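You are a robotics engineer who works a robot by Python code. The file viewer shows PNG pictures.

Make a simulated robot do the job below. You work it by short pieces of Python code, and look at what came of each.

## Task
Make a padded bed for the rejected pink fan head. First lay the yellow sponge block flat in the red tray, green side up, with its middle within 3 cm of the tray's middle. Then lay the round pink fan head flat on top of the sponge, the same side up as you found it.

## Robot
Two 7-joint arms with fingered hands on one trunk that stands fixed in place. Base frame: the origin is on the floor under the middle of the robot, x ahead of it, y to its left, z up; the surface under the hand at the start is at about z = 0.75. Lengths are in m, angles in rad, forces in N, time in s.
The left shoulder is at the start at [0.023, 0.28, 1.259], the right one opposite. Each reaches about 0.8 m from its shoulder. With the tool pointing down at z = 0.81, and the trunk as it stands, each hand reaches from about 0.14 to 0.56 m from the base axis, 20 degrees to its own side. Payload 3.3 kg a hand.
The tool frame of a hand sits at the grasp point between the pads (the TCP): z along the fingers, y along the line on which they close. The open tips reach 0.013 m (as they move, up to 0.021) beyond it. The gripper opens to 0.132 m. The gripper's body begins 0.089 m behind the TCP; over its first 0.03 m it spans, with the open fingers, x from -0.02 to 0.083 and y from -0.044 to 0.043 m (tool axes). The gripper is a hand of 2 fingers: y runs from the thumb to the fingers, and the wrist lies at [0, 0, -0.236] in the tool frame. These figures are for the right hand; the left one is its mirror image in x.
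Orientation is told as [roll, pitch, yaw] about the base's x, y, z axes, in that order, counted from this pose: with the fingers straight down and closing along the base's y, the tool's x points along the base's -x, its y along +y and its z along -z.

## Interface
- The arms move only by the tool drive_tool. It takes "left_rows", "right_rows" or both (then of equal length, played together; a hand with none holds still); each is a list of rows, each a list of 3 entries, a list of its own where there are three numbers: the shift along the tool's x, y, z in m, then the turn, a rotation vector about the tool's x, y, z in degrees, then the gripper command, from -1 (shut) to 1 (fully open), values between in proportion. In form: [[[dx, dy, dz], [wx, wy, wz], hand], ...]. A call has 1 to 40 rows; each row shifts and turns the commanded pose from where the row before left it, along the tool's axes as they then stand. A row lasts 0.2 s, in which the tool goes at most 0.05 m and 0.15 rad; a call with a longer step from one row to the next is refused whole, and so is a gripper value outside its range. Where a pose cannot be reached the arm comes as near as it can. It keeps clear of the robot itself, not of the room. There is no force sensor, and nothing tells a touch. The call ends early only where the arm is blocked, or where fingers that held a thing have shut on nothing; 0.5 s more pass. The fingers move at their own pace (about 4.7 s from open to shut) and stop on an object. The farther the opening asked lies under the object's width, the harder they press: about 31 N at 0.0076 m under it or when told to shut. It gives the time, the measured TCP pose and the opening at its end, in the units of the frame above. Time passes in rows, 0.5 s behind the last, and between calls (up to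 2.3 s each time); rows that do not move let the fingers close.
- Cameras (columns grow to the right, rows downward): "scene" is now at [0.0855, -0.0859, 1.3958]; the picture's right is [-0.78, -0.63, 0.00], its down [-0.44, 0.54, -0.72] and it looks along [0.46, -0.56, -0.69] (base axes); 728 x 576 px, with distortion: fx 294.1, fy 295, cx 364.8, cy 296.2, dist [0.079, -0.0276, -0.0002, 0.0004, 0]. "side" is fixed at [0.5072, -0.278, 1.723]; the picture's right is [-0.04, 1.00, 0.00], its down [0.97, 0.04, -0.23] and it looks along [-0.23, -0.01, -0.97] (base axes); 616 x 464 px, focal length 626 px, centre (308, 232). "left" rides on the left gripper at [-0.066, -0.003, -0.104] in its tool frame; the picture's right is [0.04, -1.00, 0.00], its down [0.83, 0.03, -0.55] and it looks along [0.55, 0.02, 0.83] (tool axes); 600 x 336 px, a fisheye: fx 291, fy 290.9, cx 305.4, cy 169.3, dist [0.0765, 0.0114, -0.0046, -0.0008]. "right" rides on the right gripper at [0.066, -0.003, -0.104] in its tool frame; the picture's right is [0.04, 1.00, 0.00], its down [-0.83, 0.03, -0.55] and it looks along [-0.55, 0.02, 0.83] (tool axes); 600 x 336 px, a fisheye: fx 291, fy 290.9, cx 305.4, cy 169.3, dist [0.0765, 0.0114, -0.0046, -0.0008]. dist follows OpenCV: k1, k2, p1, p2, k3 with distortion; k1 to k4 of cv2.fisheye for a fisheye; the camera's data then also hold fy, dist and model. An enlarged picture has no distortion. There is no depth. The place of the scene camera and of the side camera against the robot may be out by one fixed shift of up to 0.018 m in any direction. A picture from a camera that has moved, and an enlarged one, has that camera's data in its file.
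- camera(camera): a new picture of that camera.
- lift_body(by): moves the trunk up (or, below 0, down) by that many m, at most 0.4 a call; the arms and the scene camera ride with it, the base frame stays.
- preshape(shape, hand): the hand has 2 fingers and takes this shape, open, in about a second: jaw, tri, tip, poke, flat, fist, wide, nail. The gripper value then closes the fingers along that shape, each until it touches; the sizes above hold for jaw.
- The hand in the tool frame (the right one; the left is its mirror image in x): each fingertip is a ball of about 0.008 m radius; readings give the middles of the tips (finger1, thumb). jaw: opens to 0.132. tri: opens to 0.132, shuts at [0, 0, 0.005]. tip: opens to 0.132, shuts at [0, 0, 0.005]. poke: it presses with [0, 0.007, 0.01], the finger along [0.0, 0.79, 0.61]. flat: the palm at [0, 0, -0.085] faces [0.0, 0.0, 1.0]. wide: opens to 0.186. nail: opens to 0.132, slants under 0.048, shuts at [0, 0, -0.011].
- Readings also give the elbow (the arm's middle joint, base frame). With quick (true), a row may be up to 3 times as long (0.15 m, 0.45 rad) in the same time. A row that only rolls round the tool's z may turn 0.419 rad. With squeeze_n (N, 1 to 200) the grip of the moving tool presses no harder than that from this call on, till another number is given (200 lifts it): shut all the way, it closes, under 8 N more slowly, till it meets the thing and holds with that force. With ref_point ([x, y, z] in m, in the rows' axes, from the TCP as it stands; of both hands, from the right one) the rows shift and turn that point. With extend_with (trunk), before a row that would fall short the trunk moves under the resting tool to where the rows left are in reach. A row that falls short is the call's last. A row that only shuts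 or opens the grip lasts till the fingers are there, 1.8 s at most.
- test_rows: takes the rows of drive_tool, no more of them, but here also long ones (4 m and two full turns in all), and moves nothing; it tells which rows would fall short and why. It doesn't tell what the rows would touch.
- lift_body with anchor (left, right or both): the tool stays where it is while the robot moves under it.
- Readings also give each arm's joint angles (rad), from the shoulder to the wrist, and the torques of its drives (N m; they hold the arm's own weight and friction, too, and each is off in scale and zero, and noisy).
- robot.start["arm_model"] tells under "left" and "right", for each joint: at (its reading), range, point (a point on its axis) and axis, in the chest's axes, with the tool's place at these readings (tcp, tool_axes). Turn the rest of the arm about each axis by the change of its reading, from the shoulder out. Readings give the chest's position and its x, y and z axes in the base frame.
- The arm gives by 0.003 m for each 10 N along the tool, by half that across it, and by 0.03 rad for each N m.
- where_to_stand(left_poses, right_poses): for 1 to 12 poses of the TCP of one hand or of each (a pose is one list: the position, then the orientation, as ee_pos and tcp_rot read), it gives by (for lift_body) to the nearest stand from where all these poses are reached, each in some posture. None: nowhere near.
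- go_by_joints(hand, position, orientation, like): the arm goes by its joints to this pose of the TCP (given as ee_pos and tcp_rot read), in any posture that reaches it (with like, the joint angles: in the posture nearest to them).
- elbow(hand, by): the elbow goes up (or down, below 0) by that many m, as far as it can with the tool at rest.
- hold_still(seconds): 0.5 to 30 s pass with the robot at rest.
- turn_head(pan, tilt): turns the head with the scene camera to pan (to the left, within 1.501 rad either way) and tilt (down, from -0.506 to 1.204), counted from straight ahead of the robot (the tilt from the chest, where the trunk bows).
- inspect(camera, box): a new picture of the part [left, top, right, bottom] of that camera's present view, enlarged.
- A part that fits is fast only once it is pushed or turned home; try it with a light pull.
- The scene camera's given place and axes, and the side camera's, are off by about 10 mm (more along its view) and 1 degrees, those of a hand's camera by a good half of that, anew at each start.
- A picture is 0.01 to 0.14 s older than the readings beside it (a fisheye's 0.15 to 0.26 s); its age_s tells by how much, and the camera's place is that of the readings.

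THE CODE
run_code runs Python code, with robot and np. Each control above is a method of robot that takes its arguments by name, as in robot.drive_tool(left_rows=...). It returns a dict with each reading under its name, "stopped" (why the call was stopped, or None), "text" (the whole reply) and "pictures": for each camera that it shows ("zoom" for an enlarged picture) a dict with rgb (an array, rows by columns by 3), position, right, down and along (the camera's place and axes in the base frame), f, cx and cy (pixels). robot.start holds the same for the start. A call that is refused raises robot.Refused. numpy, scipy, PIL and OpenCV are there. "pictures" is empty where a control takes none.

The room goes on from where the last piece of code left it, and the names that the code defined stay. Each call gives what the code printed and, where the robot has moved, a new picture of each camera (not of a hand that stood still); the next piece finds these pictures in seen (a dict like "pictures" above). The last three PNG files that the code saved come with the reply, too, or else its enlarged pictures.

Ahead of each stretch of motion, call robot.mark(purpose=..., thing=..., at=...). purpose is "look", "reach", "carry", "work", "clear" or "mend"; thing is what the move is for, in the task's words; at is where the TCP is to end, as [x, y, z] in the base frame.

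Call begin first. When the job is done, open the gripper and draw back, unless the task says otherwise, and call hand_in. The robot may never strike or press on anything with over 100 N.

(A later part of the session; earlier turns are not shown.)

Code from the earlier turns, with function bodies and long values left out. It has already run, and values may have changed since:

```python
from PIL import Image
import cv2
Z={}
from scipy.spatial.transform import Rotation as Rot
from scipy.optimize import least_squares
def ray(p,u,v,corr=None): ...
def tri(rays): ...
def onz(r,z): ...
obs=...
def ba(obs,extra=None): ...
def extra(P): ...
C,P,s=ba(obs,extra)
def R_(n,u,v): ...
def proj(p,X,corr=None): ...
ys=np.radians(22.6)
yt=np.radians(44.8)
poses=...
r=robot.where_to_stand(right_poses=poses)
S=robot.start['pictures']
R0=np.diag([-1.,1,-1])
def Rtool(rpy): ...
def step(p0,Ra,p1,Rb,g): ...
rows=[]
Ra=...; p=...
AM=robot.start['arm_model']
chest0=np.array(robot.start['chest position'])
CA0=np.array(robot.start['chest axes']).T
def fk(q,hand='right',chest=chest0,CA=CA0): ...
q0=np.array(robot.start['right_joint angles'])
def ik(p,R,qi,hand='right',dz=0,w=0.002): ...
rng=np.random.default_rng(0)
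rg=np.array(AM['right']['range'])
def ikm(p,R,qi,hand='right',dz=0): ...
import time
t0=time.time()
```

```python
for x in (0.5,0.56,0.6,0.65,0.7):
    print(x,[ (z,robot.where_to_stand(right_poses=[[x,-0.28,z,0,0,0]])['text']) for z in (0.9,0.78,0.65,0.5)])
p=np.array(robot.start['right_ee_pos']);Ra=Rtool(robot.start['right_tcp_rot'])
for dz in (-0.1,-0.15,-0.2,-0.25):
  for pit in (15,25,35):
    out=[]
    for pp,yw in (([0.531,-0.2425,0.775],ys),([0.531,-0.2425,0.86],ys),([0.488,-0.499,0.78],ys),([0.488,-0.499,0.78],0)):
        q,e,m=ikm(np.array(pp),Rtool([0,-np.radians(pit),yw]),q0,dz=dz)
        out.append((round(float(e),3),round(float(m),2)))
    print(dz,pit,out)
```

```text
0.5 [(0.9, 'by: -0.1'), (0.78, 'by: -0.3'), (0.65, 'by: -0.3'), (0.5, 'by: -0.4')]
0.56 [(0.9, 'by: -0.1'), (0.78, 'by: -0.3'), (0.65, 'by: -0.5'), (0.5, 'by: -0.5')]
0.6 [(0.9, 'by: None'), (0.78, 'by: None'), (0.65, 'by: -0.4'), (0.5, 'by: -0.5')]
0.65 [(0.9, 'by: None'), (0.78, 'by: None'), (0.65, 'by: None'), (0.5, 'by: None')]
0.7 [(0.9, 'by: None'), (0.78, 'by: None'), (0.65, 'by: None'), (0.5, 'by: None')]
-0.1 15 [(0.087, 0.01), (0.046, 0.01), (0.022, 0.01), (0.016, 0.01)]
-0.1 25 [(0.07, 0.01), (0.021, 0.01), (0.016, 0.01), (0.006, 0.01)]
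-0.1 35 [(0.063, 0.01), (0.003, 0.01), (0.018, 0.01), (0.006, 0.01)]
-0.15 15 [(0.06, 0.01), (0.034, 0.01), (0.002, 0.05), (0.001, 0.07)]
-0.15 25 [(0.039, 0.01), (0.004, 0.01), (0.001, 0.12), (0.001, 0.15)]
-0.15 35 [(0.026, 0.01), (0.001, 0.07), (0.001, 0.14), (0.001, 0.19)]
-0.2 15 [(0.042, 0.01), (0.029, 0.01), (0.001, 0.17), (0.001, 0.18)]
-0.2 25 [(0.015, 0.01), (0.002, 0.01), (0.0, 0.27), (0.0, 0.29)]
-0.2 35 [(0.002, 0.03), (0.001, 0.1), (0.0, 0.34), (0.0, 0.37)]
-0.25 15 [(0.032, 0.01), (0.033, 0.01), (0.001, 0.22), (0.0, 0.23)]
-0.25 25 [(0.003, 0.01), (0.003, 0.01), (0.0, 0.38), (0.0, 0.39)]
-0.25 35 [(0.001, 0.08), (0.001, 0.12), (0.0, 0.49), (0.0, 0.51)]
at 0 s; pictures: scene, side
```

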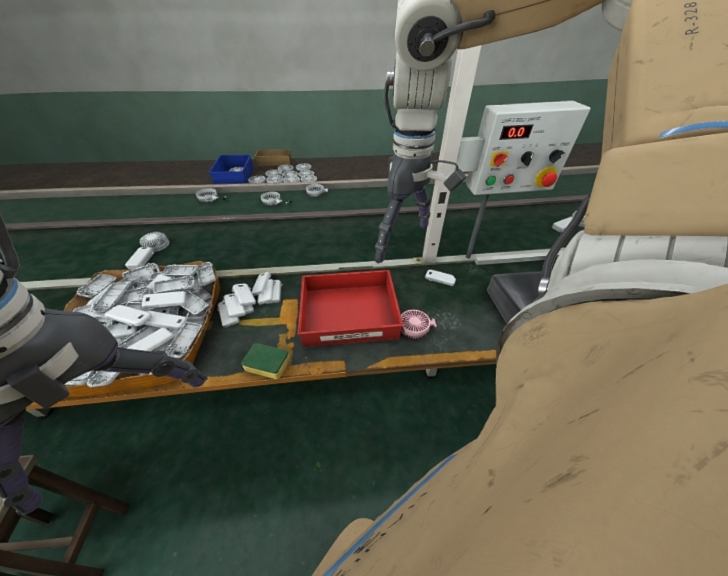

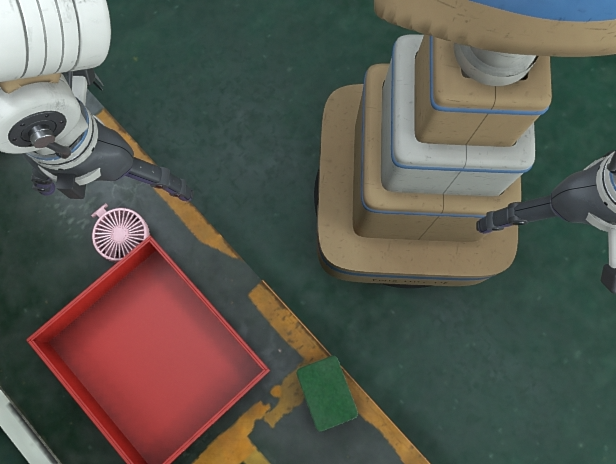

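```python
br={'a':[1.6,-0.1,2.3,0.6,1.1,0.7,2.2],'b':[1.6,0,-2.3,0.6,-1.1,0.7,0.3],'c':[1.0,0.03,0.0,0.6,-0.5,-1.58,-1.3]}
def job(pit,pitf):
    a=-np.radians(pit);b=-np.radians(pitf)
    return [([0.531,-0.2425,0.89],[0,a,ys]),([0.531,-0.2425,0.775],[0,a,ys]),([0.531,-0.2425,0.87],[0,a,ys]),([0.488,-0.499,0.87],[0,a,ys]),([0.488,-0.499,0.78],[0,a,ys]),([0.488,-0.499,0.87],[0,a,ys]),
     ([0.31,-0.564,0.87],[0,b,yt]),([0.31,-0.564,0.785],[0,b,yt]),([0.31,-0.564,0.88],[0,b,yt]),([0.488,-0.499,0.88],[0,b,ys]),([0.488,-0.499,0.82],[0,b,ys])]
for name,qs in br.items():
  for dz in (-0.05,-0.1,-0.15,-0.2):
    for pit in (0,12):
        q=np.array(qs);out=[]
        for pp,o in job(pit,pit):
            q,e,m=ikm(np.array(pp),Rtool(o),q,dz=dz);out.append(m if e<0.004 else -e)
        print(name,dz,pit,np.array(out).round(2))
for name,qs in br.items():
  for zz in (0.9,0.95):
    q,e,m=ikm(np.array([0.50,-0.26,zz]),Rtool([0,-0.2,ys]),np.array(qs),dz=-0.12)
    path=np.array([fk(q0+(q-q0)*s,chest=chest0+[0,0,-0.12])[0] for s in np.linspace(0,1,7)])
    print(name,zz,q,e);print(path.T)
```

```text
a -0.05 0 [ 0.22 -0.01  0.22  0.18 -0.01  0.18  0.47  0.43  0.47  0.18 -0.01]
a -0.05 12 [0.05 0.1  0.05 0.36 0.36 0.36 0.4  0.34 0.41 0.36 0.35]
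a -0.1 0 [ 0.17  0.17  0.19  0.2  -0.    0.2   0.5   0.45  0.5   0.19  0.18]
a -0.1 12 [0.05 0.06 0.05 0.35 0.35 0.35 0.45 0.37 0.46 0.35 0.36]
a -0.15 0 [0.08 0.22 0.12 0.16 0.18 0.16 0.53 0.48 0.54 0.15 0.2 ]
a -0.15 12 [0.06 0.05 0.05 0.34 0.36 0.34 0.51 0.42 0.52 0.33 0.35]
a -0.2 0 [-0.01  0.19 -0.01  0.09  0.19  0.09  0.56  0.51  0.57  0.07  0.16]
a -0.2 12 [0.09 0.05 0.07 0.31 0.35 0.31 0.51 0.47 0.49 0.3  0.34]
b -0.05 0 [ 0.22 -0.01  0.22  0.16 -0.01  0.16  0.18  0.41  0.15  0.16 -0.  ]
b -0.05 12 [0.45 0.53 0.46 0.43 0.57 0.43 0.24 0.56 0.2  0.41 0.5 ]
b -0.1 0 [0.18 0.17 0.2  0.13 0.14 0.13 0.06 0.28 0.03 0.12 0.16]
b -0.1 12 [0.42 0.49 0.43 0.35 0.49 0.35 0.06 0.38 0.03 0.33 0.43]
b -0.15 0 [ 0.11  0.22  0.14 -0.01  0.16 -0.01 -0.01  0.14 -0.01 -0.01  0.13]
b -0.15 12 [ 0.38  0.46  0.4   0.27  0.41  0.27 -0.01  0.19 -0.02  0.26  0.35]
b -0.2 0 [-0.01  0.2  -0.01 -0.01  0.12 -0.01 -0.04  0.02 -0.05 -0.02 -0.01]
b -0.2 12 [ 0.35  0.43  0.36  0.2   0.33  0.2  -0.04  0.01 -0.04  0.18  0.27]
c -0.05 0 [ 0.23  0.41  0.31  0.33  0.49  0.33 -0.07  0.05 -0.06  0.31  0.43]
c -0.05 12 [ 0.11  0.44  0.17  0.16  0.55  0.16 -0.06  0.02 -0.06  0.13  0.37]
c -0.1 0 [ 0.14  0.43  0.16  0.22  0.41  0.22 -0.08 -0.06 -0.08  0.21  0.33]
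c -0.1 12 [-0.01  0.3   0.04  0.03  0.33  0.03 -0.09 -0.03 -0.1   0.01  0.16]
c -0.15 0 [ 0.09  0.29  0.12  0.15  0.31  0.15 -0.08 -0.07 -0.08  0.13  0.22]
c -0.15 12 [-0.03  0.15 -0.02 -0.02  0.13 -0.02 -0.08 -0.07 -0.08 -0.02  0.03]
c -0.2 0 [ 0.02  0.16  0.04  0.07  0.21  0.07 -0.09 -0.08 -0.1   0.05  0.15]
c -0.2 12 [-0.03  0.02 -0.05 -0.04  0.01 -0.04 -0.09 -0.07 -0.1  -0.01 -0.02]
a 0.9 [ 2.136 -0.367  2.412  1.473  0.973  0.37   1.684] 0.0014345805997531594
[[ 0.322  0.449  0.224 -0.1   -0.062  0.292  0.501]
 [-0.485 -0.392 -0.484 -0.705 -0.811 -0.631 -0.261]
 [ 0.964  1.244  1.545  1.432  1.027  0.811  0.9  ]]
a 0.95 [ 2.236 -0.353  2.399  1.441  1.048  0.475  1.73 ] 0.0012891511161017253
[[ 0.322  0.446  0.204 -0.122 -0.06   0.306  0.501]
 [-0.485 -0.389 -0.481 -0.699 -0.799 -0.619 -0.261]
 [ 0.964  1.254  1.553  1.421  1.016  0.835  0.95 ]]
b 0.9 [ 2.024  0.476 -2.149  1.457 -1.071  0.318  0.608] 6.393542188199939e-05
[[ 0.322  0.296  0.308  0.352  0.394  0.435  0.5  ]
 [-0.485 -0.525 -0.481 -0.382 -0.282 -0.233 -0.26 ]
 [ 0.964  0.925  0.86   0.82   0.817  0.838  0.9  ]]
b 0.95 [ 2.152  0.445 -2.19   1.435 -1.103  0.443  0.605] 9.023370502019984e-05
[[ 0.322  0.297  0.313  0.359  0.4    0.439  0.5  ]
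 [-0.485 -0.521 -0.471 -0.368 -0.268 -0.225 -0.26 ]
 [ 0.964  0.929  0.869  0.84   0.848  0.877  0.95 ]]
c 0.9 [ 0.812 -0.055  0.053  1.44   0.001 -1.997 -1.97 ] 0.049049982638829814
[[ 0.322  0.429  0.499  0.528  0.544  0.558  0.536]
 [-0.485 -0.538 -0.602 -0.646 -0.614 -0.473 -0.258]
 [ 0.964  0.972  0.994  0.976  0.911  0.854  0.871]]
c 0.95 [ 1.628  0.127  0.267  0.045 -1.456 -1.759 -0.645] 0.052656001791113155
[[ 0.322  0.403  0.407  0.431  0.502  0.554  0.542]
 [-0.485 -0.618 -0.73  -0.732 -0.605 -0.415 -0.26 ]
 [ 0.964  1.032  1.02   0.924  0.852  0.871  0.954]]
at 0 s; pictures: none, as the robot has not moved
```

```python
for dz in (0,-0.03):
    for pit in (10,12,15,18):
        q=np.array(br['b']);out=[];j4=[]
        for pp,o in job(pit,pit):
            q,e,m=ikm(np.array(pp),Rtool(o),q,dz=dz);out.append(m if e<0.004 else -e);j4.append(q[3])
        print(dz,pit,np.array(out).round(2),np.array(j4).round(2))
pit=np.radians(15)
Rs=Rtool([0,-pit,ys]);print(Rs)
pg=np.array([0.531,-0.2425,0.777])
for back in (0.12,0.15):
    pre=pg-back*Rs[:,2]
    q,e,m=ikm(pre,Rs,np.array(br['b']));print(pre,q,e,m)
    for s_ in np.linspace(0,1,9):
        a,b,c=fk(q0+(q-q0)*s_);print(a,b[:,2],c[3])
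q=np.array(br['b'])
for pp,o in job(15,15):
    q,e,m=ikm(np.array(pp),Rtool(o),q);print(pp,q,fk(q)[2][3])
```

```text
0 10 [0.46 0.51 0.47 0.48 0.36 0.48 0.41 0.67 0.38 0.46 0.54] [1.04 0.54 0.98 0.8  0.43 0.8  1.46 1.26 1.47 0.83 0.6 ]
0 12 [0.48 0.6  0.5  0.5  0.46 0.5  0.44 0.7  0.4  0.49 0.59] [1.11 0.65 1.06 0.87 0.49 0.87 1.46 1.26 1.47 0.9  0.68]
0 15 [0.52 0.63 0.53 0.55 0.56 0.55 0.48 0.75 0.44 0.53 0.63] [1.2  0.8  1.16 0.96 0.59 0.96 1.45 1.25 1.46 0.98 0.79]
0 18 [0.55 0.67 0.57 0.59 0.65 0.59 0.53 0.8  0.49 0.57 0.67] [1.29 0.91 1.24 1.03 0.69 1.03 1.44 1.23 1.45 1.05 0.87]
-0.03 10 [0.44 0.53 0.45 0.43 0.51 0.43 0.3  0.59 0.27 0.42 0.51] [1.1  0.72 1.06 0.88 0.56 0.88 1.5  1.35 1.51 0.9  0.73]
-0.03 12 [0.46 0.55 0.48 0.46 0.59 0.46 0.32 0.62 0.28 0.44 0.53] [1.17 0.82 1.13 0.94 0.64 0.94 1.49 1.34 1.5  0.96 0.81]
-0.03 15 [0.49 0.59 0.51 0.5  0.65 0.5  0.36 0.67 0.31 0.48 0.58] [1.26 0.94 1.22 1.02 0.74 1.02 1.49 1.34 1.49 1.04 0.9 ]
-0.03 18 [0.52 0.63 0.54 0.54 0.69 0.54 0.4  0.72 0.35 0.52 0.62] [1.34 1.04 1.31 1.1  0.83 1.1  1.48 1.32 1.49 1.11 0.98]
[[-0.892 -0.384  0.239]
 [-0.371  0.923  0.099]
 [-0.259  0.    -0.966]]
[ 0.502 -0.254  0.893] [ 1.637  0.533 -1.998  1.412 -0.953 -0.019  0.506] 2.7381950929813036e-05 0.5131485380566038
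[ 0.322 -0.485  1.084] [ 0.002 -0.003 -1.   ] [ 0.113 -0.504  1.424]
[ 0.304 -0.531  1.053] [ 0.106  0.1   -0.989] [ 0.064 -0.542  1.382]
[ 0.297 -0.536  0.998] [ 0.176  0.221 -0.959] [ 0.041 -0.565  1.323]
[ 0.309 -0.499  0.936] [ 0.203  0.344 -0.917] [ 0.047 -0.572  1.261]
[ 0.336 -0.433  0.888] [ 0.185  0.442 -0.878] [ 0.081 -0.562  1.209]
[ 0.37  -0.358  0.86 ] [ 0.137  0.484 -0.864] [ 0.135 -0.538  1.181]
[ 0.405 -0.293  0.852] [ 0.096  0.443 -0.891] [ 0.196 -0.502  1.181]
[ 0.446 -0.257  0.86 ] [ 0.116  0.31  -0.944] [ 0.25  -0.457  1.21 ]
[ 0.502 -0.254  0.893] [ 0.239  0.1   -0.966] [ 0.287 -0.406  1.261]
[ 0.495 -0.257  0.922] [ 1.733  0.563 -2.03   1.505 -0.978  0.012  0.565] 3.1261938081392206e-05 0.4884594093757635
[ 0.322 -0.485  1.084] [ 0.002 -0.003 -1.   ] [ 0.113 -0.504  1.424]
[ 0.303 -0.529  1.055] [ 0.105  0.101 -0.989] [ 0.063 -0.542  1.384]
[ 0.296 -0.53   1.002] [ 0.175  0.227 -0.958] [ 0.039 -0.564  1.326]
[ 0.309 -0.491  0.946] [ 0.203  0.356 -0.912] [ 0.045 -0.572  1.264]
[ 0.338 -0.423  0.903] [ 0.186  0.458 -0.869] [ 0.081 -0.563  1.215]
[ 0.372 -0.348  0.881] [ 0.137  0.5   -0.855] [ 0.136 -0.541  1.19 ]
[ 0.405 -0.285  0.877] [ 0.096  0.457 -0.884] [ 0.196 -0.507  1.195]
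[ 0.443 -0.253  0.888] [ 0.117  0.319 -0.941] [ 0.248 -0.463  1.229]
[ 0.495 -0.257  0.922] [ 0.239  0.1   -0.966] [ 0.281 -0.414  1.285]
[0.531, -0.2425, 0.89] [ 1.608  0.422 -1.993  1.204 -0.951  0.057  0.441] [ 0.299 -0.376  1.254]
[0.531, -0.2425, 0.775] [ 1.263  0.299 -1.844  0.798 -0.837 -0.014  0.155] [ 0.292 -0.34   1.161]
[0.531, -0.2425, 0.87] [ 1.548  0.413 -1.97   1.157 -0.934  0.031  0.403] [ 0.299 -0.373  1.238]
[0.488, -0.499, 0.87] [ 1.508  0.89  -1.947  0.958 -0.921  0.268 -0.215] [ 0.225 -0.49   1.233]
[0.488, -0.499, 0.78] [ 1.239  0.701 -1.952  0.594 -0.72   0.398 -0.258] [ 0.244 -0.448  1.168]
[0.488, -0.499, 0.87] [ 1.508  0.89  -1.947  0.958 -0.921  0.268 -0.215] [ 0.225 -0.49   1.233]
[0.31, -0.564, 0.87] [ 1.435  1.487 -1.825  1.449 -0.986  0.224 -0.787] [ 0.072 -0.568  1.244]
[0.31, -0.564, 0.785] [ 1.005  1.332 -1.672  1.247 -0.717  0.264 -0.803] [ 0.101 -0.556  1.204]
[0.31, -0.564, 0.88] [ 1.495  1.499 -1.846  1.463 -1.026  0.22  -0.788] [ 0.069 -0.569  1.247]
[0.488, -0.499, 0.88] [ 1.542  0.901 -1.962  0.983 -0.937  0.27  -0.205] [ 0.223 -0.492  1.24 ]
[0.488, -0.499, 0.82] [ 1.342  0.811 -1.888  0.789 -0.838  0.293 -0.272] [ 0.234 -0.472  1.198]
at 0 s; pictures: none, as the robot has not moved
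```

```python
pre=pg-0.155*Rs[:,2]
q,e,m=ikm(pre,Rs,np.array(br['b']))
robot.mark(purpose='reach',thing='yellow sponge block',at=pg.tolist())
r=robot.go_by_joints(hand='right',position=pre.tolist(),orientation=[0,-float(pit),float(ys)],like=q.tolist())
print(pre);print(r['text'])
```

```text
[ 0.494 -0.258  0.927]
t: 4.3
left_ee_pos: [0.3474, -0.0173, 1.0817]
left_tcp_rot: [0.001, 0.002, 0.0]
left_gripper_width: 0.1317
left_shape: jaw
left_fingertips: [[0.0003, 0.0736, 0.0054], [0.0003, -0.0753, 0.0046]]
left_joint angles: [2.185, -0.255, -1.843, 1.367, -1.262, 0.653, -1.497]
left_joint torques: [9.72, 3.81, 4.36, -2.51, -0.09, 0.09, 0.04]
left_elbow: [0.2525, 0.1823, 1.4054]
right_ee_pos: [0.4935, -0.2589, 0.9257]
right_tcp_rot: [0.002, -0.265, 0.395]
right_gripper_width: 0.1319
right_shape: jaw
right_fingertips: [[0.0003, 0.0742, 0.0053], [-0.0001, -0.0741, 0.005]]
right_joint angles: [1.766, 0.578, -2.044, 1.56, -0.976, 0.007, 0.597]
right_joint torques: [15.62, -0.08, 4.83, -1.0, 0.23, -0.17, 0.02]
right_elbow: [0.2783, -0.4214, 1.2948]
trunk travel left (down, up): [-0.54, 0.221]
chest position: [0.0073, -0.0024, 1.2563]
chest axes: [[0.9999, 0.0, -0.0162], [0.0, 1.0, 0.0016], [0.0162, -0.0016, 0.9999]]
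head pan, tilt: [-0.887, 0.759]
at 4 s; pictures: scene, right, side
```

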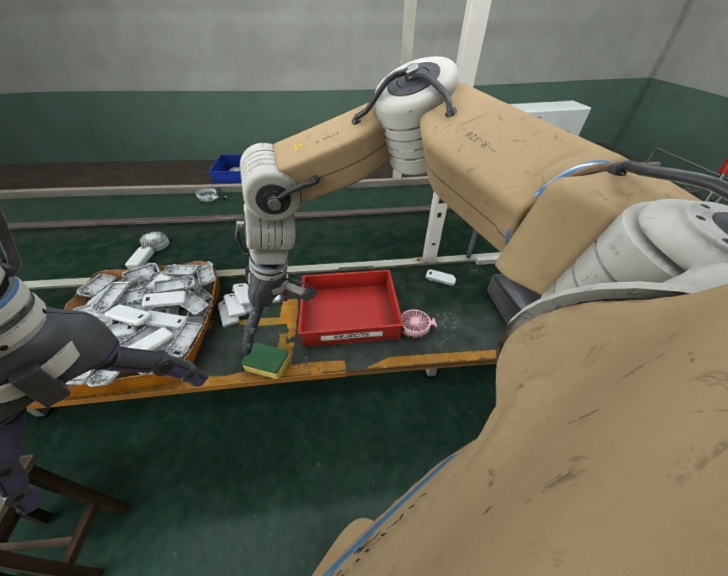

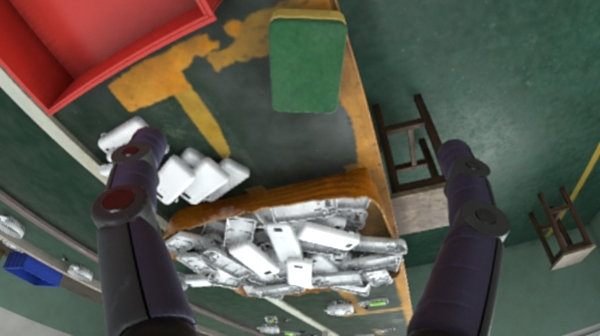

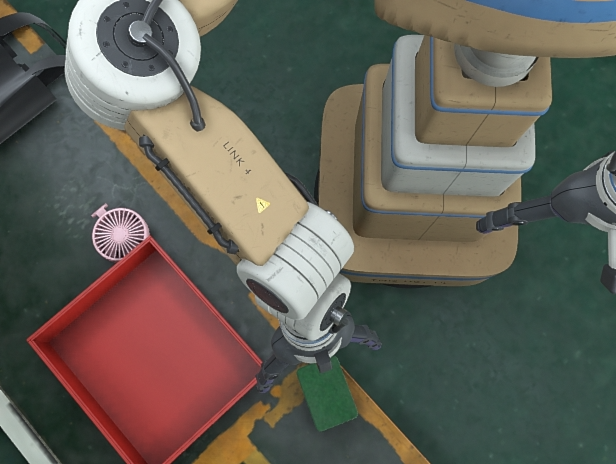

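```python
Z['right_sp2']=robot.inspect(camera='right',box=[190,0,380,140])['pictures']['zoom']
def box_pts(c,yaw,L,W,z):
    u=np.array([np.cos(yaw),np.sin(yaw)]);v=np.array([-u[1],u[0]])
    return np.array([[*(np.array(c[:2])+a*L/2*u+b*W/2*v),z] for a,b in ((-1,-1),(-1,1),(1,1),(1,-1))])
def overlay(p,polys,corr,name,dots=()):
    im=np.ascontiguousarray(p['rgb']).copy()
    for X in polys: cv2.polylines(im,[proj(p,X,corr).round().astype(np.int32)],True,(0,255,255),1)
    for X in dots: cv2.circle(im,tuple(int(round(a)) for a in proj(p,X,corr)[0]),3,(255,255,0),1)
    Image.fromarray(im).save(name)
overlay(Z['right_sp2'],[box_pts(pg,ys,.094,.064,.781),box_pts(pg,ys,.094,.064,.75)],C['right'],'ov.png',[P['B'],P['spot']])
```

```text
at 4 s; pictures: ov.png
```

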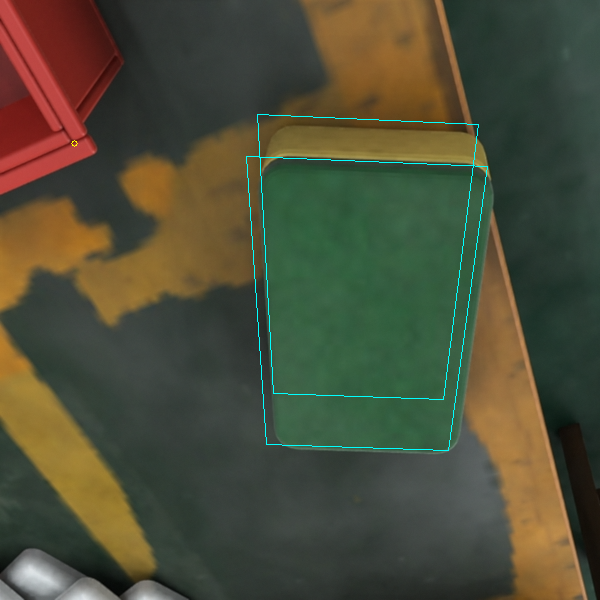

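```python
obs['B'].append(('right_sp2',96,151))
obs['Bfoot']=[('right_sp2',123,58),('scene_tr',96,498)]
obs['s1']=[('side_sp',162,123),('scene_sp',567,194),('right_sp2',268,174)]
obs['s2']=[('side_sp',349,57),('scene_sp',458,388),('right_sp2',487,184)]
obs['s3']=[('side_sp',451,349),('scene_sp',152,295),('right_sp2',455,450)]
obs['s4']=[('side_sp',265,417),('scene_sp',279,123),('right_sp2',280,444)]
def extra2(P):
    z=np.mean([P[k][2] for k in ('s1','s2','s3','s4')])
    return extra(P)+[(P[k][2]-z)/0.001 for k in ('s1','s2','s3','s4')]+[(P['Bfoot'][2]-P['spot'][2])/0.001]
C,P,s=ba(obs,extra2)
np.set_printoptions(precision=4)
print(s.cost)
for c in C: print(c,C[c].round(4))
for k in P: print(k,P[k].round(4))
spc=np.mean([P[k] for k in ('s1','s2','s3','s4')],0);trc=np.mean([P[k] for k in 'ABCD'],0);print(spc,trc)
pc=np.array(r['right_ee_pos']);Rc=Rtool(r['right_tcp_rot'])
tips=pc+np.array(r['right_fingertips'])@Rc.T
Z['right_all']=robot.inspect(camera='right',box=[100,60,500,260])['pictures']['zoom']
overlay(Z['right_all'],[box_pts(spc,ys,.094,.064,spc[2])],C['right'],'ov.png',tips)
Z['side_h']=robot.inspect(camera='side',box=[240,310,400,440])['pictures']['zoom']
overlay(Z['side_h'],[box_pts(spc,ys,.094,.064,spc[2])],C['side'],'ov2.png',tips)
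```

```text
30.009862364179675
side [-0.0063  0.0041  0.0063 -0.0037  0.0159 -0.0097]
scene [ 0.0058  0.0189 -0.0042 -0.0056 -0.0133  0.0019]
right [ 0.0003 -0.0014 -0.0044 -0.0067  0.0045  0.0016]
A [ 0.3105 -0.5103  0.8083]
B [ 0.4988 -0.3235  0.8082]
C [ 0.659  -0.4824  0.8081]
D [ 0.471  -0.6703  0.8081]
hub [ 0.3059 -0.5638  0.7851]
T1 [ 0.2571 -0.5931  0.7694]
T2 [ 0.2767 -0.6121  0.7694]
spot [ 0.4686 -0.3108  0.7495]
Dfloor [ 0.4722 -0.6572  0.7543]
Cfloor [ 0.6488 -0.4821  0.7536]
edge [ 0.362  -0.3432  0.7483]
Bfoot [ 0.4986 -0.3287  0.7497]
s1 [ 0.4968 -0.2841  0.7809]
s2 [ 0.4743 -0.2288  0.7794]
s3 [ 0.5568 -0.1946  0.7804]
s4 [ 0.5791 -0.2498  0.7802]
[ 0.5268 -0.2393  0.7802] [ 0.4848 -0.4966  0.8082]
at 4 s; pictures: ov.png, ov2.png
```

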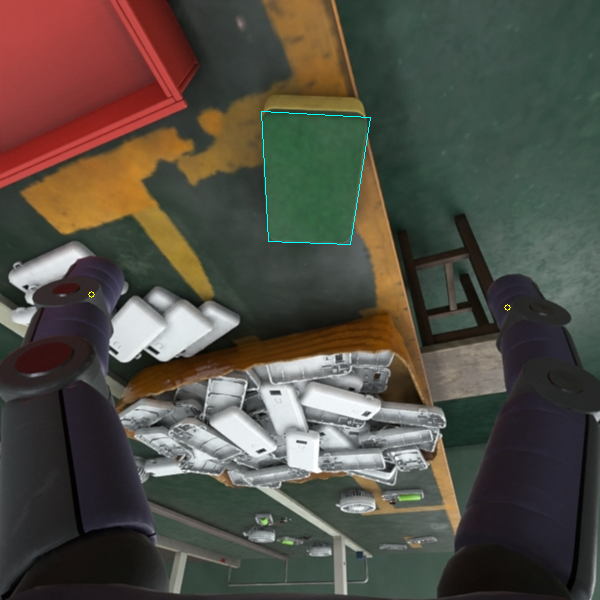

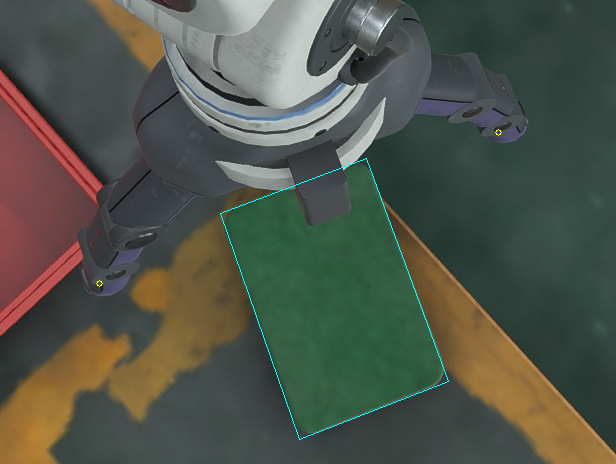

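```python
def gv(w): return float(np.clip(2*w/0.132-1,-1,1))
cmd={'p':pc.copy(),'R':Rc.copy(),'g':1.0}
def plan(way,R1=None,g1=None,v=0.035,rot=(0,1),grip=(0,1),rad=0.03,nmin=3):
    """smooth rows through waypoints (rounded corners), eased speed"""
    pts=[cmd['p']]+[np.array(w,float) for w in way]
    D=[pts[0]]
    for i in range(1,len(pts)-1):
        a,b,c=pts[i-1:i+2];la=np.linalg.norm(a-b);lc=np.linalg.norm(c-b)
        A=b+(a-b)/la*min(rad,la/2);Cc=b+(c-b)/lc*min(rad,lc/2)
        D+=[(1-t)**2*A+2*t*(1-t)*b+t*t*Cc for t in np.linspace(0,1,12)]
    D=np.array(D+[pts[-1]]);L=np.r_[0,np.cumsum(np.linalg.norm(np.diff(D,axis=0),axis=1))]
    R1=cmd['R'] if R1 is None else R1;g1=cmd['g'] if g1 is None else g1
    rv=Rot.from_matrix(cmd['R'].T@R1).as_rotvec()
    n=max(nmin,int(np.ceil(1.5*L[-1]/v)),int(np.ceil(1.5*np.linalg.norm(rv)/(rot[1]-rot[0])/0.13)))
    rows=[];p=cmd['p'];R=cmd['R'];tr=[]
    for i in range(1,n+1):
        t=i/n;s=3*t*t-2*t**3
        pn=np.array([np.interp(s*L[-1],L,D[:,k]) for k in range(3)])
        Rn=cmd['R']@Rot.from_rotvec(rv*np.clip((s-rot[0])/(rot[1]-rot[0]),0,1)).as_matrix()
        g=cmd['g']+(g1-cmd['g'])*np.clip((t-grip[0])/(grip[1]-grip[0]),0,1)
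        rows.append(step(p,R,pn,Rn,g));p,R=pn,Rn;tr.append(pn)
    return rows,{'p':p,'R':R,'g':g1},np.array(tr)
def show(r):
    print({k:r[k] for k in ('t','stopped','right_ee_pos','right_tcp_rot','right_gripper_width','right_fingertips','right_joint angles','right_joint torques')})
    print('tips',np.array(r['right_ee_pos'])+np.array(r['right_fingertips'])@Rtool(r['right_tcp_rot']).T,'cmd',cmd['p'])
def run(pl,**kw):
    global r
    t=robot.test_rows(right_rows=pl[0])['text']
    if 'fall short' in t: print('NOT RUN',t);return None
    r=robot.drive_tool(right_rows=pl[0],**kw);cmd.update(pl[1]);show(r);return r
us=np.array([np.cos(ys),np.sin(ys),0])
spc0=np.array([0.528,-0.2405,0.777]);pg=spc0-0.003*us
pl=plan([pg],Rs,gv(0.092),grip=(0,0.7),v=0.03)
print(robot.test_rows(right_rows=pl[0])['text'])
robot.mark(purpose='reach',thing='yellow sponge block',at=pg.tolist())
run(pl)
```

```text
every row is in reach
right fingertips at the last pose, as now bent (base frame): [[0.498, -0.172, 0.773], [0.555, -0.309, 0.773]]
{'t': 6.5, 'stopped': None, 'right_ee_pos': [0.5228, -0.2401, 0.7757], 'right_tcp_rot': [-0.003, -0.263, 0.399], 'right_gripper_width': 0.0914, 'right_fingertips': [[0.0003, 0.0549, 0.0051], [0.0, -0.0545, 0.0048]], 'right_joint angles': [1.374, 0.319, -2.101, 0.991, -0.714, 0.031, 0.394], 'right_joint torques': [16.3, 0.93, 3.23, -0.63, 0.4, -0.3, 0.04]}
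tips [[ 0.5025 -0.1891  0.7705]
 [ 0.5451 -0.2899  0.7712]] cmd [ 0.5252 -0.2417  0.777 ]
at 7 s; pictures: scene, right, side
```

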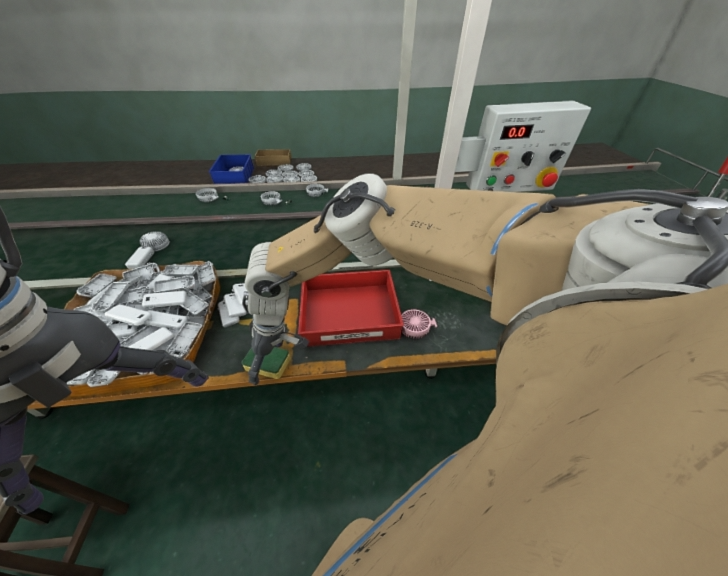

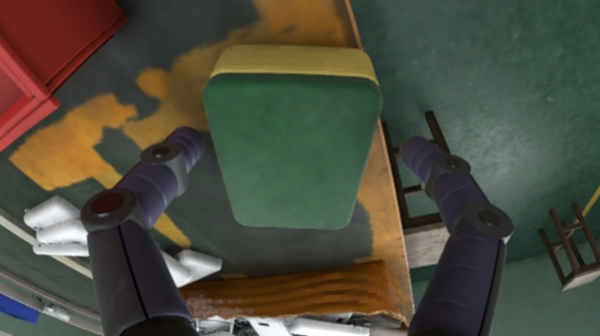

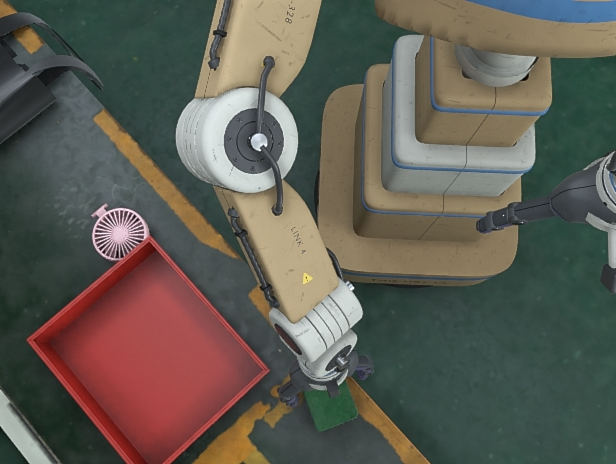

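```python
def tipsw(r): return np.array(r['right_ee_pos'])+np.array(r['right_fingertips'])@Rtool(r['right_tcp_rot']).T
Z['right_sp3']=robot.inspect(camera='right',box=[150,20,450,250])['pictures']['zoom']
overlay(Z['right_sp3'],[box_pts(spc,ys,.094,.064,spc[2]),box_pts(spc,ys,.094,.064,.75)],C['right'],'ov.png',tipsw(r))
Z['scene_h']=robot.inspect(camera='scene',box=[220,315,320,395])['pictures']['zoom']
overlay(Z['scene_h'],[box_pts(spc,ys,.094,.064,spc[2])],C['scene'],'ov2.png',tipsw(r))
```

```text
at 7 s; pictures: ov.png, ov2.png
```

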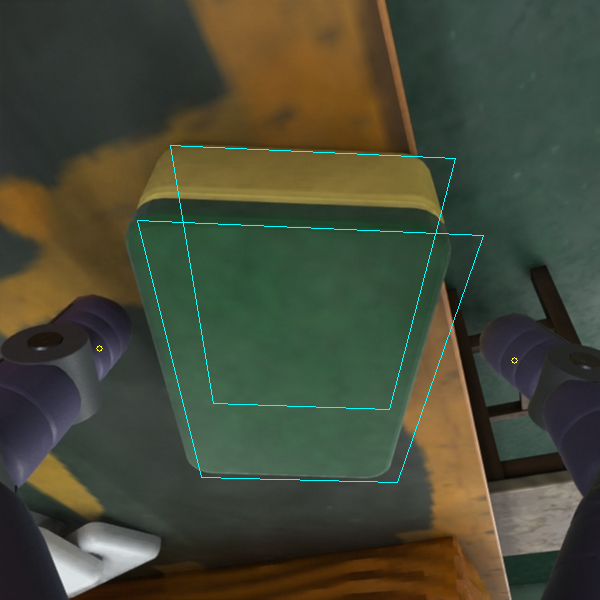

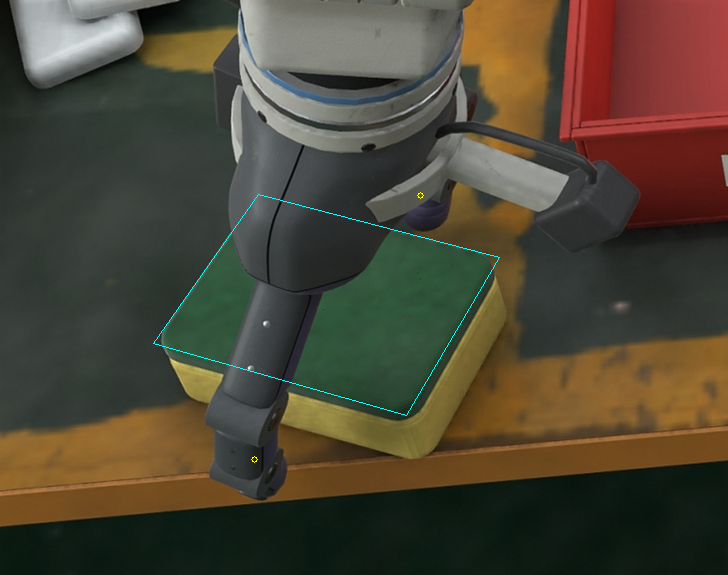

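```python
vs=np.array([-us[1],us[0],0])
tgt=cmd['p']+0.003*us-0.003*vs+[0,0,-0.004]
pl=plan([tgt],None,gv(0.078),nmin=3)
pl[0].extend([[[0,0,0],[0,0,0],-1.0]]);pl[1]['g']=-1.0
robot.mark(purpose='reach',thing='yellow sponge block',at=tgt.tolist())
run(pl,squeeze_n=12)
```

```text
{'t': 11.6, 'stopped': None, 'right_ee_pos': [0.5286, -0.2419, 0.7727], 'right_tcp_rot': [-0.002, -0.262, 0.397], 'right_gripper_width': 0.0353, 'right_fingertips': [[-0.0001, 0.0126, 0.0027], [-0.0002, -0.0338, 0.0039]], 'right_joint angles': [1.36, 0.297, -2.108, 0.93, -0.705, 0.063, 0.375], 'right_joint torques': [16.71, 0.42, 3.17, -0.89, 0.34, -0.19, 0.05]}
tips [[ 0.5245 -0.23    0.7701]
 [ 0.5428 -0.2726  0.7691]] cmd [ 0.5292 -0.2433  0.773 ]
at 12 s; pictures: scene, right, side
```

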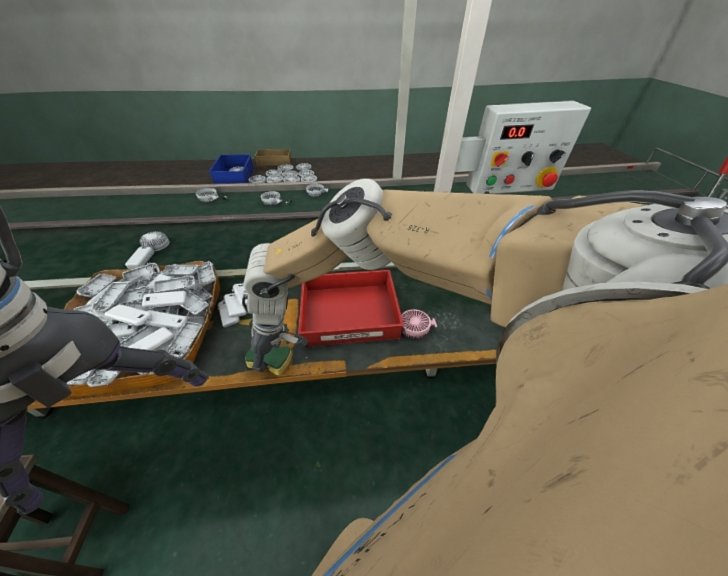

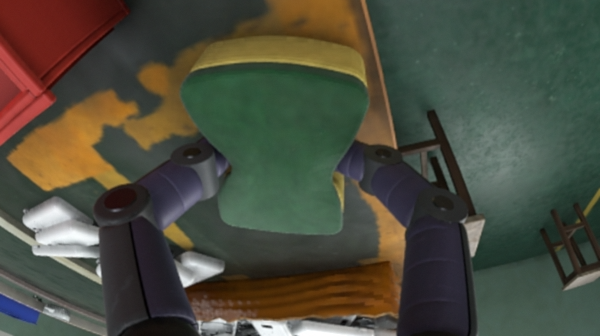

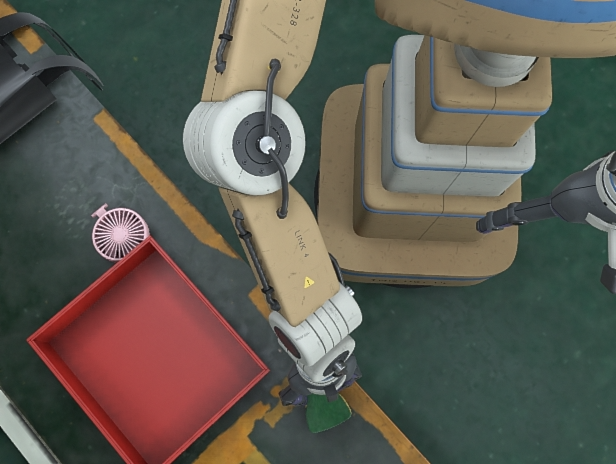

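```python
a=robot.inspect(camera='right',box=[130,10,450,250]);b=robot.inspect(camera='scene',box=[220,315,320,395]);c=robot.inspect(camera='side',box=[260,340,390,445])
print(a['text'])
```

```text
1.58 times; it has an f, cx and cy of its own
at 12 s; pictures: 058_zoom.png, 059_zoom.png, 060_zoom.png
```

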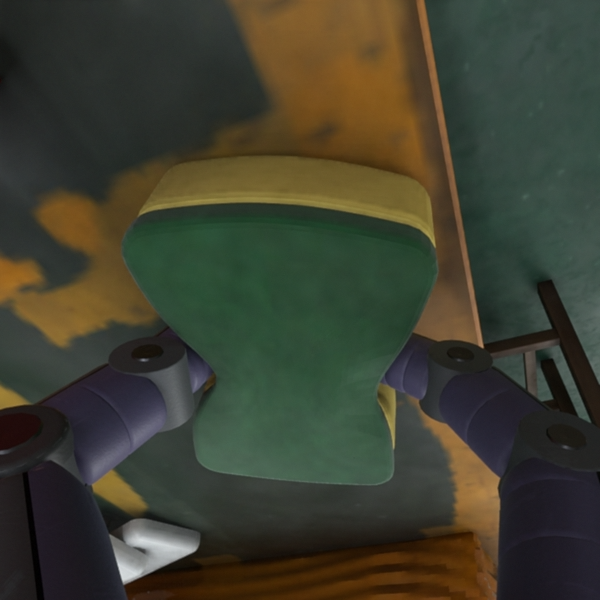

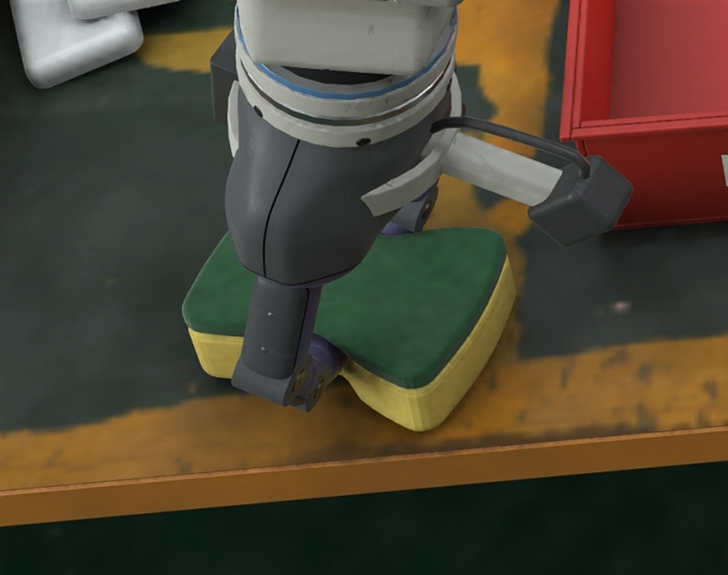

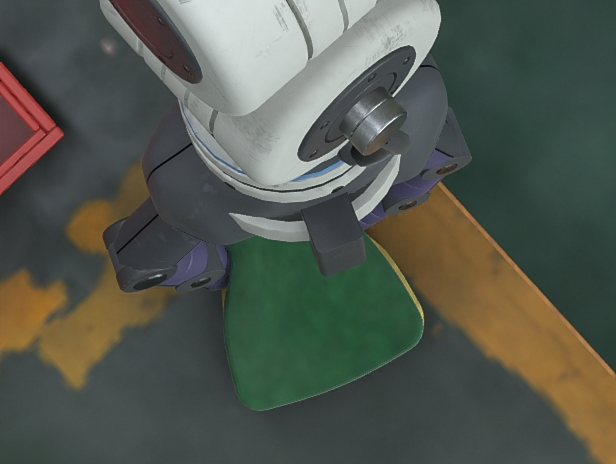

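```python
trc0=np.array([0.486,-0.498,0.0])
pp=trc0+0.008*vs+[0,0,0.777]
p0=cmd['p'].copy()
pl=plan([[p0[0]-0.005,p0[1],0.878],[pp[0],pp[1],0.878],[pp[0],pp[1],0.815]],Rs,-1.0,v=0.038,rad=0.045)
print(len(pl[0]));print(pl[2][:12])
robot.mark(purpose='carry',thing='yellow sponge block',at=pp.tolist())
run(pl)
```

```text
16
[[ 0.5289 -0.2433  0.7774]
 [ 0.5284 -0.2433  0.7896]
 [ 0.5275 -0.2433  0.8088]
 [ 0.5263 -0.2433  0.8335]
 [ 0.5238 -0.2503  0.8615]
 [ 0.5185 -0.2773  0.8772]
 [ 0.5127 -0.3119  0.878 ]
 [ 0.5068 -0.3475  0.878 ]
 [ 0.5008 -0.3832  0.878 ]
 [ 0.4951 -0.4178  0.878 ]
 [ 0.4897 -0.4501  0.8779]
 [ 0.485  -0.478   0.8711]]
{'t': 15.4, 'stopped': None, 'right_ee_pos': [0.4801, -0.488, 0.818], 'right_tcp_rot': [-0.001, -0.263, 0.398], 'right_gripper_width': 0.0234, 'right_fingertips': [[-0.0003, 0.0091, 0.0054], [-0.0001, -0.0284, 0.0047]], 'right_joint angles': [1.484, 0.853, -2.197, 1.028, -0.641, 0.291, -0.026], 'right_joint torques': [14.55, 1.73, 3.28, -1.2, 0.37, -0.2, 0.09]}
tips [[ 0.4781 -0.479   0.8129]
 [ 0.4923 -0.5137  0.8135]] cmd [ 0.4829 -0.4906  0.815 ]
at 15 s; pictures: scene, right, side
```

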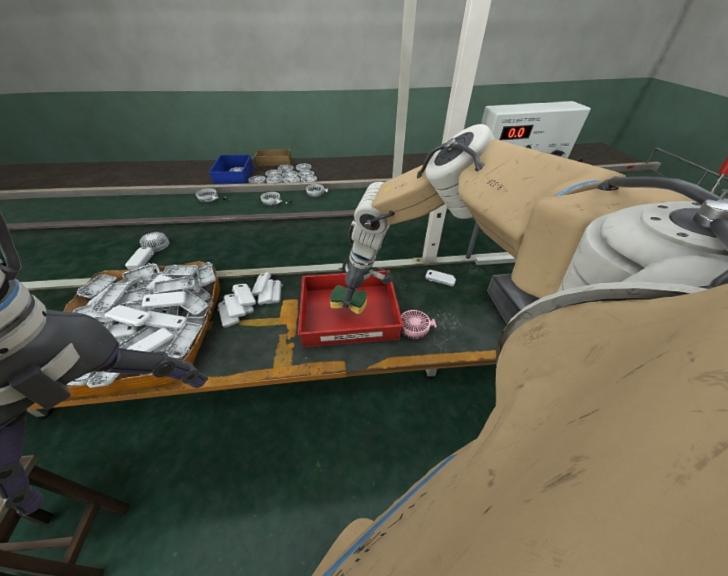

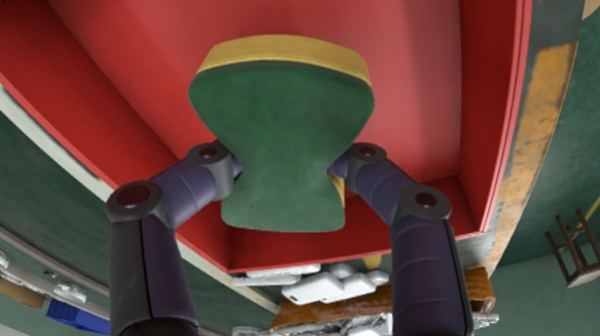

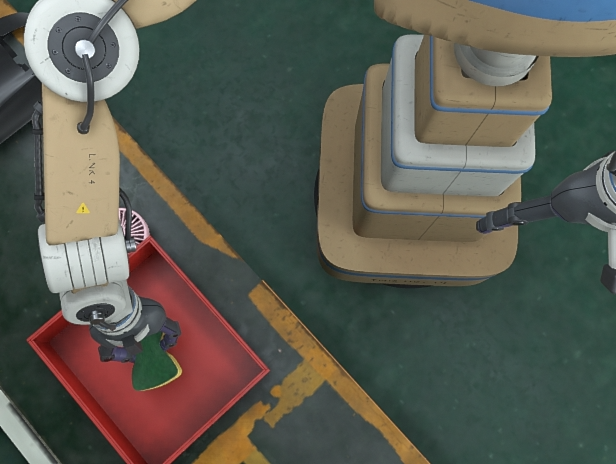

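```python
pl=plan([pp],Rs,-1.0,v=0.016)
run(pl)
if r['stopped'] is None:
    robot.mark(purpose='clear',thing='yellow sponge block',at=pp.tolist())
    g=gv(0.098)
    run(([[[0,0,0],[0,0,0],gv(0.06)],[[0,0,0],[0,0,0],g]],{'g':g}))
```

```text
{'t': 17.4, 'stopped': None, 'right_ee_pos': [0.4813, -0.4921, 0.7783], 'right_tcp_rot': [-0.003, -0.262, 0.397], 'right_gripper_width': 0.0234, 'right_fingertips': [[-0.0003, 0.0091, 0.0054], [-0.0001, -0.0284, 0.0047]], 'right_joint angles': [1.349, 0.777, -2.183, 0.867, -0.557, 0.342, -0.033], 'right_joint torques': [14.65, 2.4, 2.45, -1.81, 0.33, -0.11, 0.05]}
tips [[ 0.4794 -0.4831  0.7731]
 [ 0.4935 -0.5178  0.7739]] cmd [ 0.4829 -0.4906  0.777 ]
{'t': 19.2, 'stopped': None, 'right_ee_pos': [0.4813, -0.4921, 0.7782], 'right_tcp_rot': [-0.003, -0.262, 0.397], 'right_gripper_width': 0.0964, 'right_fingertips': [[0.0005, 0.0569, 0.0049], [0.0002, -0.0584, 0.0046]], 'right_joint angles': [1.349, 0.777, -2.183, 0.866, -0.557, 0.342, -0.033], 'right_joint torques': [14.29, 2.08, 2.56, -1.84, 0.36, -0.14, 0.05]}
tips [[ 0.4601 -0.4393  0.7732]
 [ 0.5048 -0.5456  0.7739]] cmd [ 0.4829 -0.4906  0.777 ]
at 19 s; pictures: scene, right, side
```

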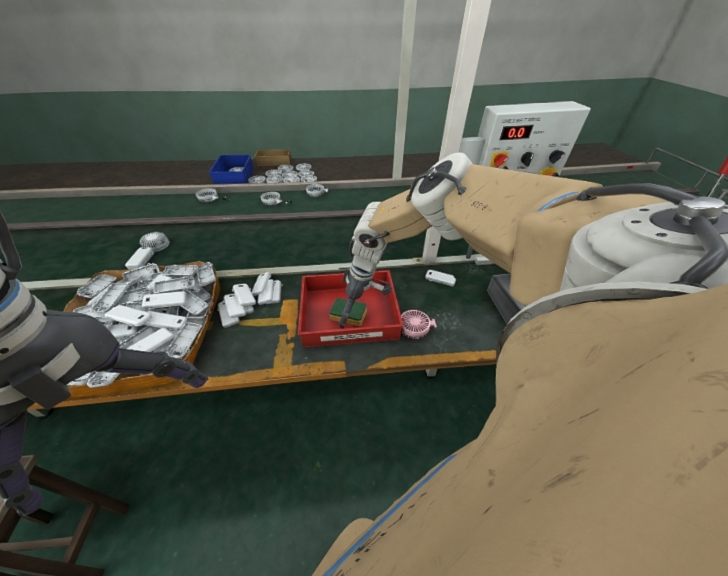

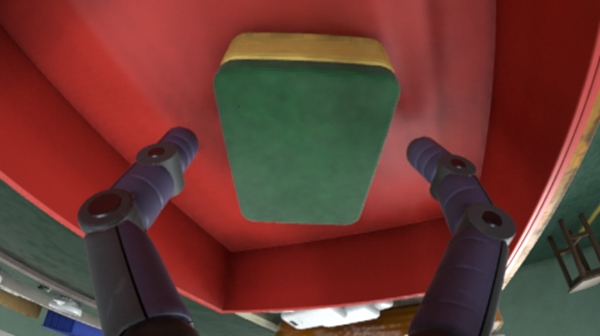

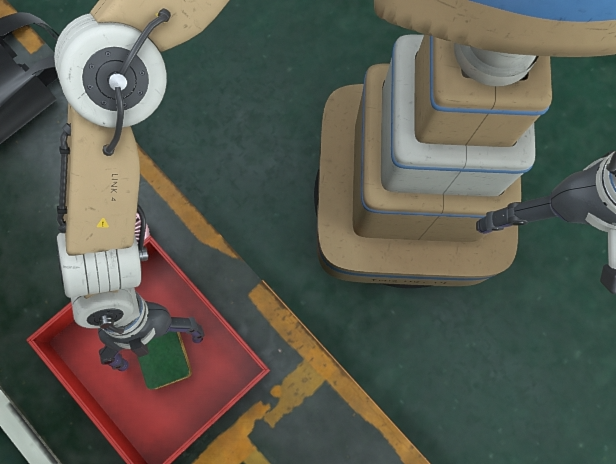

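```python
Z['scene_in']=robot.inspect(camera='scene',box=[285,255,420,360])['pictures']['zoom']
Z['right_in']=robot.inspect(camera='right',box=[150,10,450,250])['pictures']['zoom']
g0=np.array([0.478,-0.492])
for n in ('scene_in','right_in'):
    overlay(Z[n],[box_pts(g0,ys,.094,.064,.784),np.array([P[k] for k in 'ABCD'])] if n[0]=='s' else [box_pts(g0,ys,.094,.064,.784),box_pts(g0,ys,.094,.064,.754)],C[n.split('_')[0]],n+'.png',tipsw(r))
Rf=Rtool([0,-pit,yt]);uf=np.array([np.cos(yt),np.sin(yt),0]);vf=np.array([-uf[1],uf[0],0])
fan=np.array([0.307,-0.564,0.781])
pref=fan-0.085*Rf[:,2]
p0=cmd['p'].copy()
pl=plan([p0-0.1*Rs[:,2],pref],Rf,gv(0.112),v=0.038,rad=0.045,rot=(0.25,1),grip=(0.3,0.8))
print(pl[2]);print(robot.test_rows(right_rows=pl[0])['text'])
extra_rows=[step(pref,Rf,fan,Rf,0),step(fan,Rf,fan+[0,0,0.09],Rf,0),step(fan+[0,0,0.09],Rf,[.478,-.492,.87],Rs,0),step(np.array([.478,-.492,.87]),Rs,[.478,-.492,.81],Rs,0)]
print(robot.test_rows(right_rows=pl[0]+extra_rows)['text'])
```

```text
[[ 0.4814 -0.4912  0.7831]
 [ 0.4773 -0.493   0.7999]
 [ 0.471  -0.4956  0.825 ]
 [ 0.4591 -0.5008  0.8541]
 [ 0.4312 -0.5137  0.8706]
 [ 0.3977 -0.5294  0.8698]
 [ 0.3653 -0.5447  0.8677]
 [ 0.3363 -0.5583  0.8659]
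 [ 0.3128 -0.5694  0.8644]
 [ 0.2971 -0.5768  0.8635]
 [ 0.2914 -0.5795  0.8631]]
every row is in reach
right fingertips at the last pose, as now bent (base frame): [[0.252, -0.537, 0.861], [0.333, -0.619, 0.861]]
every row is in reach
right fingertips at the last pose, as now bent (base frame): [[0.457, -0.438, 0.807], [0.501, -0.544, 0.807]]
at 19 s; pictures: scene, side, scene_in.png, right_in.png
```

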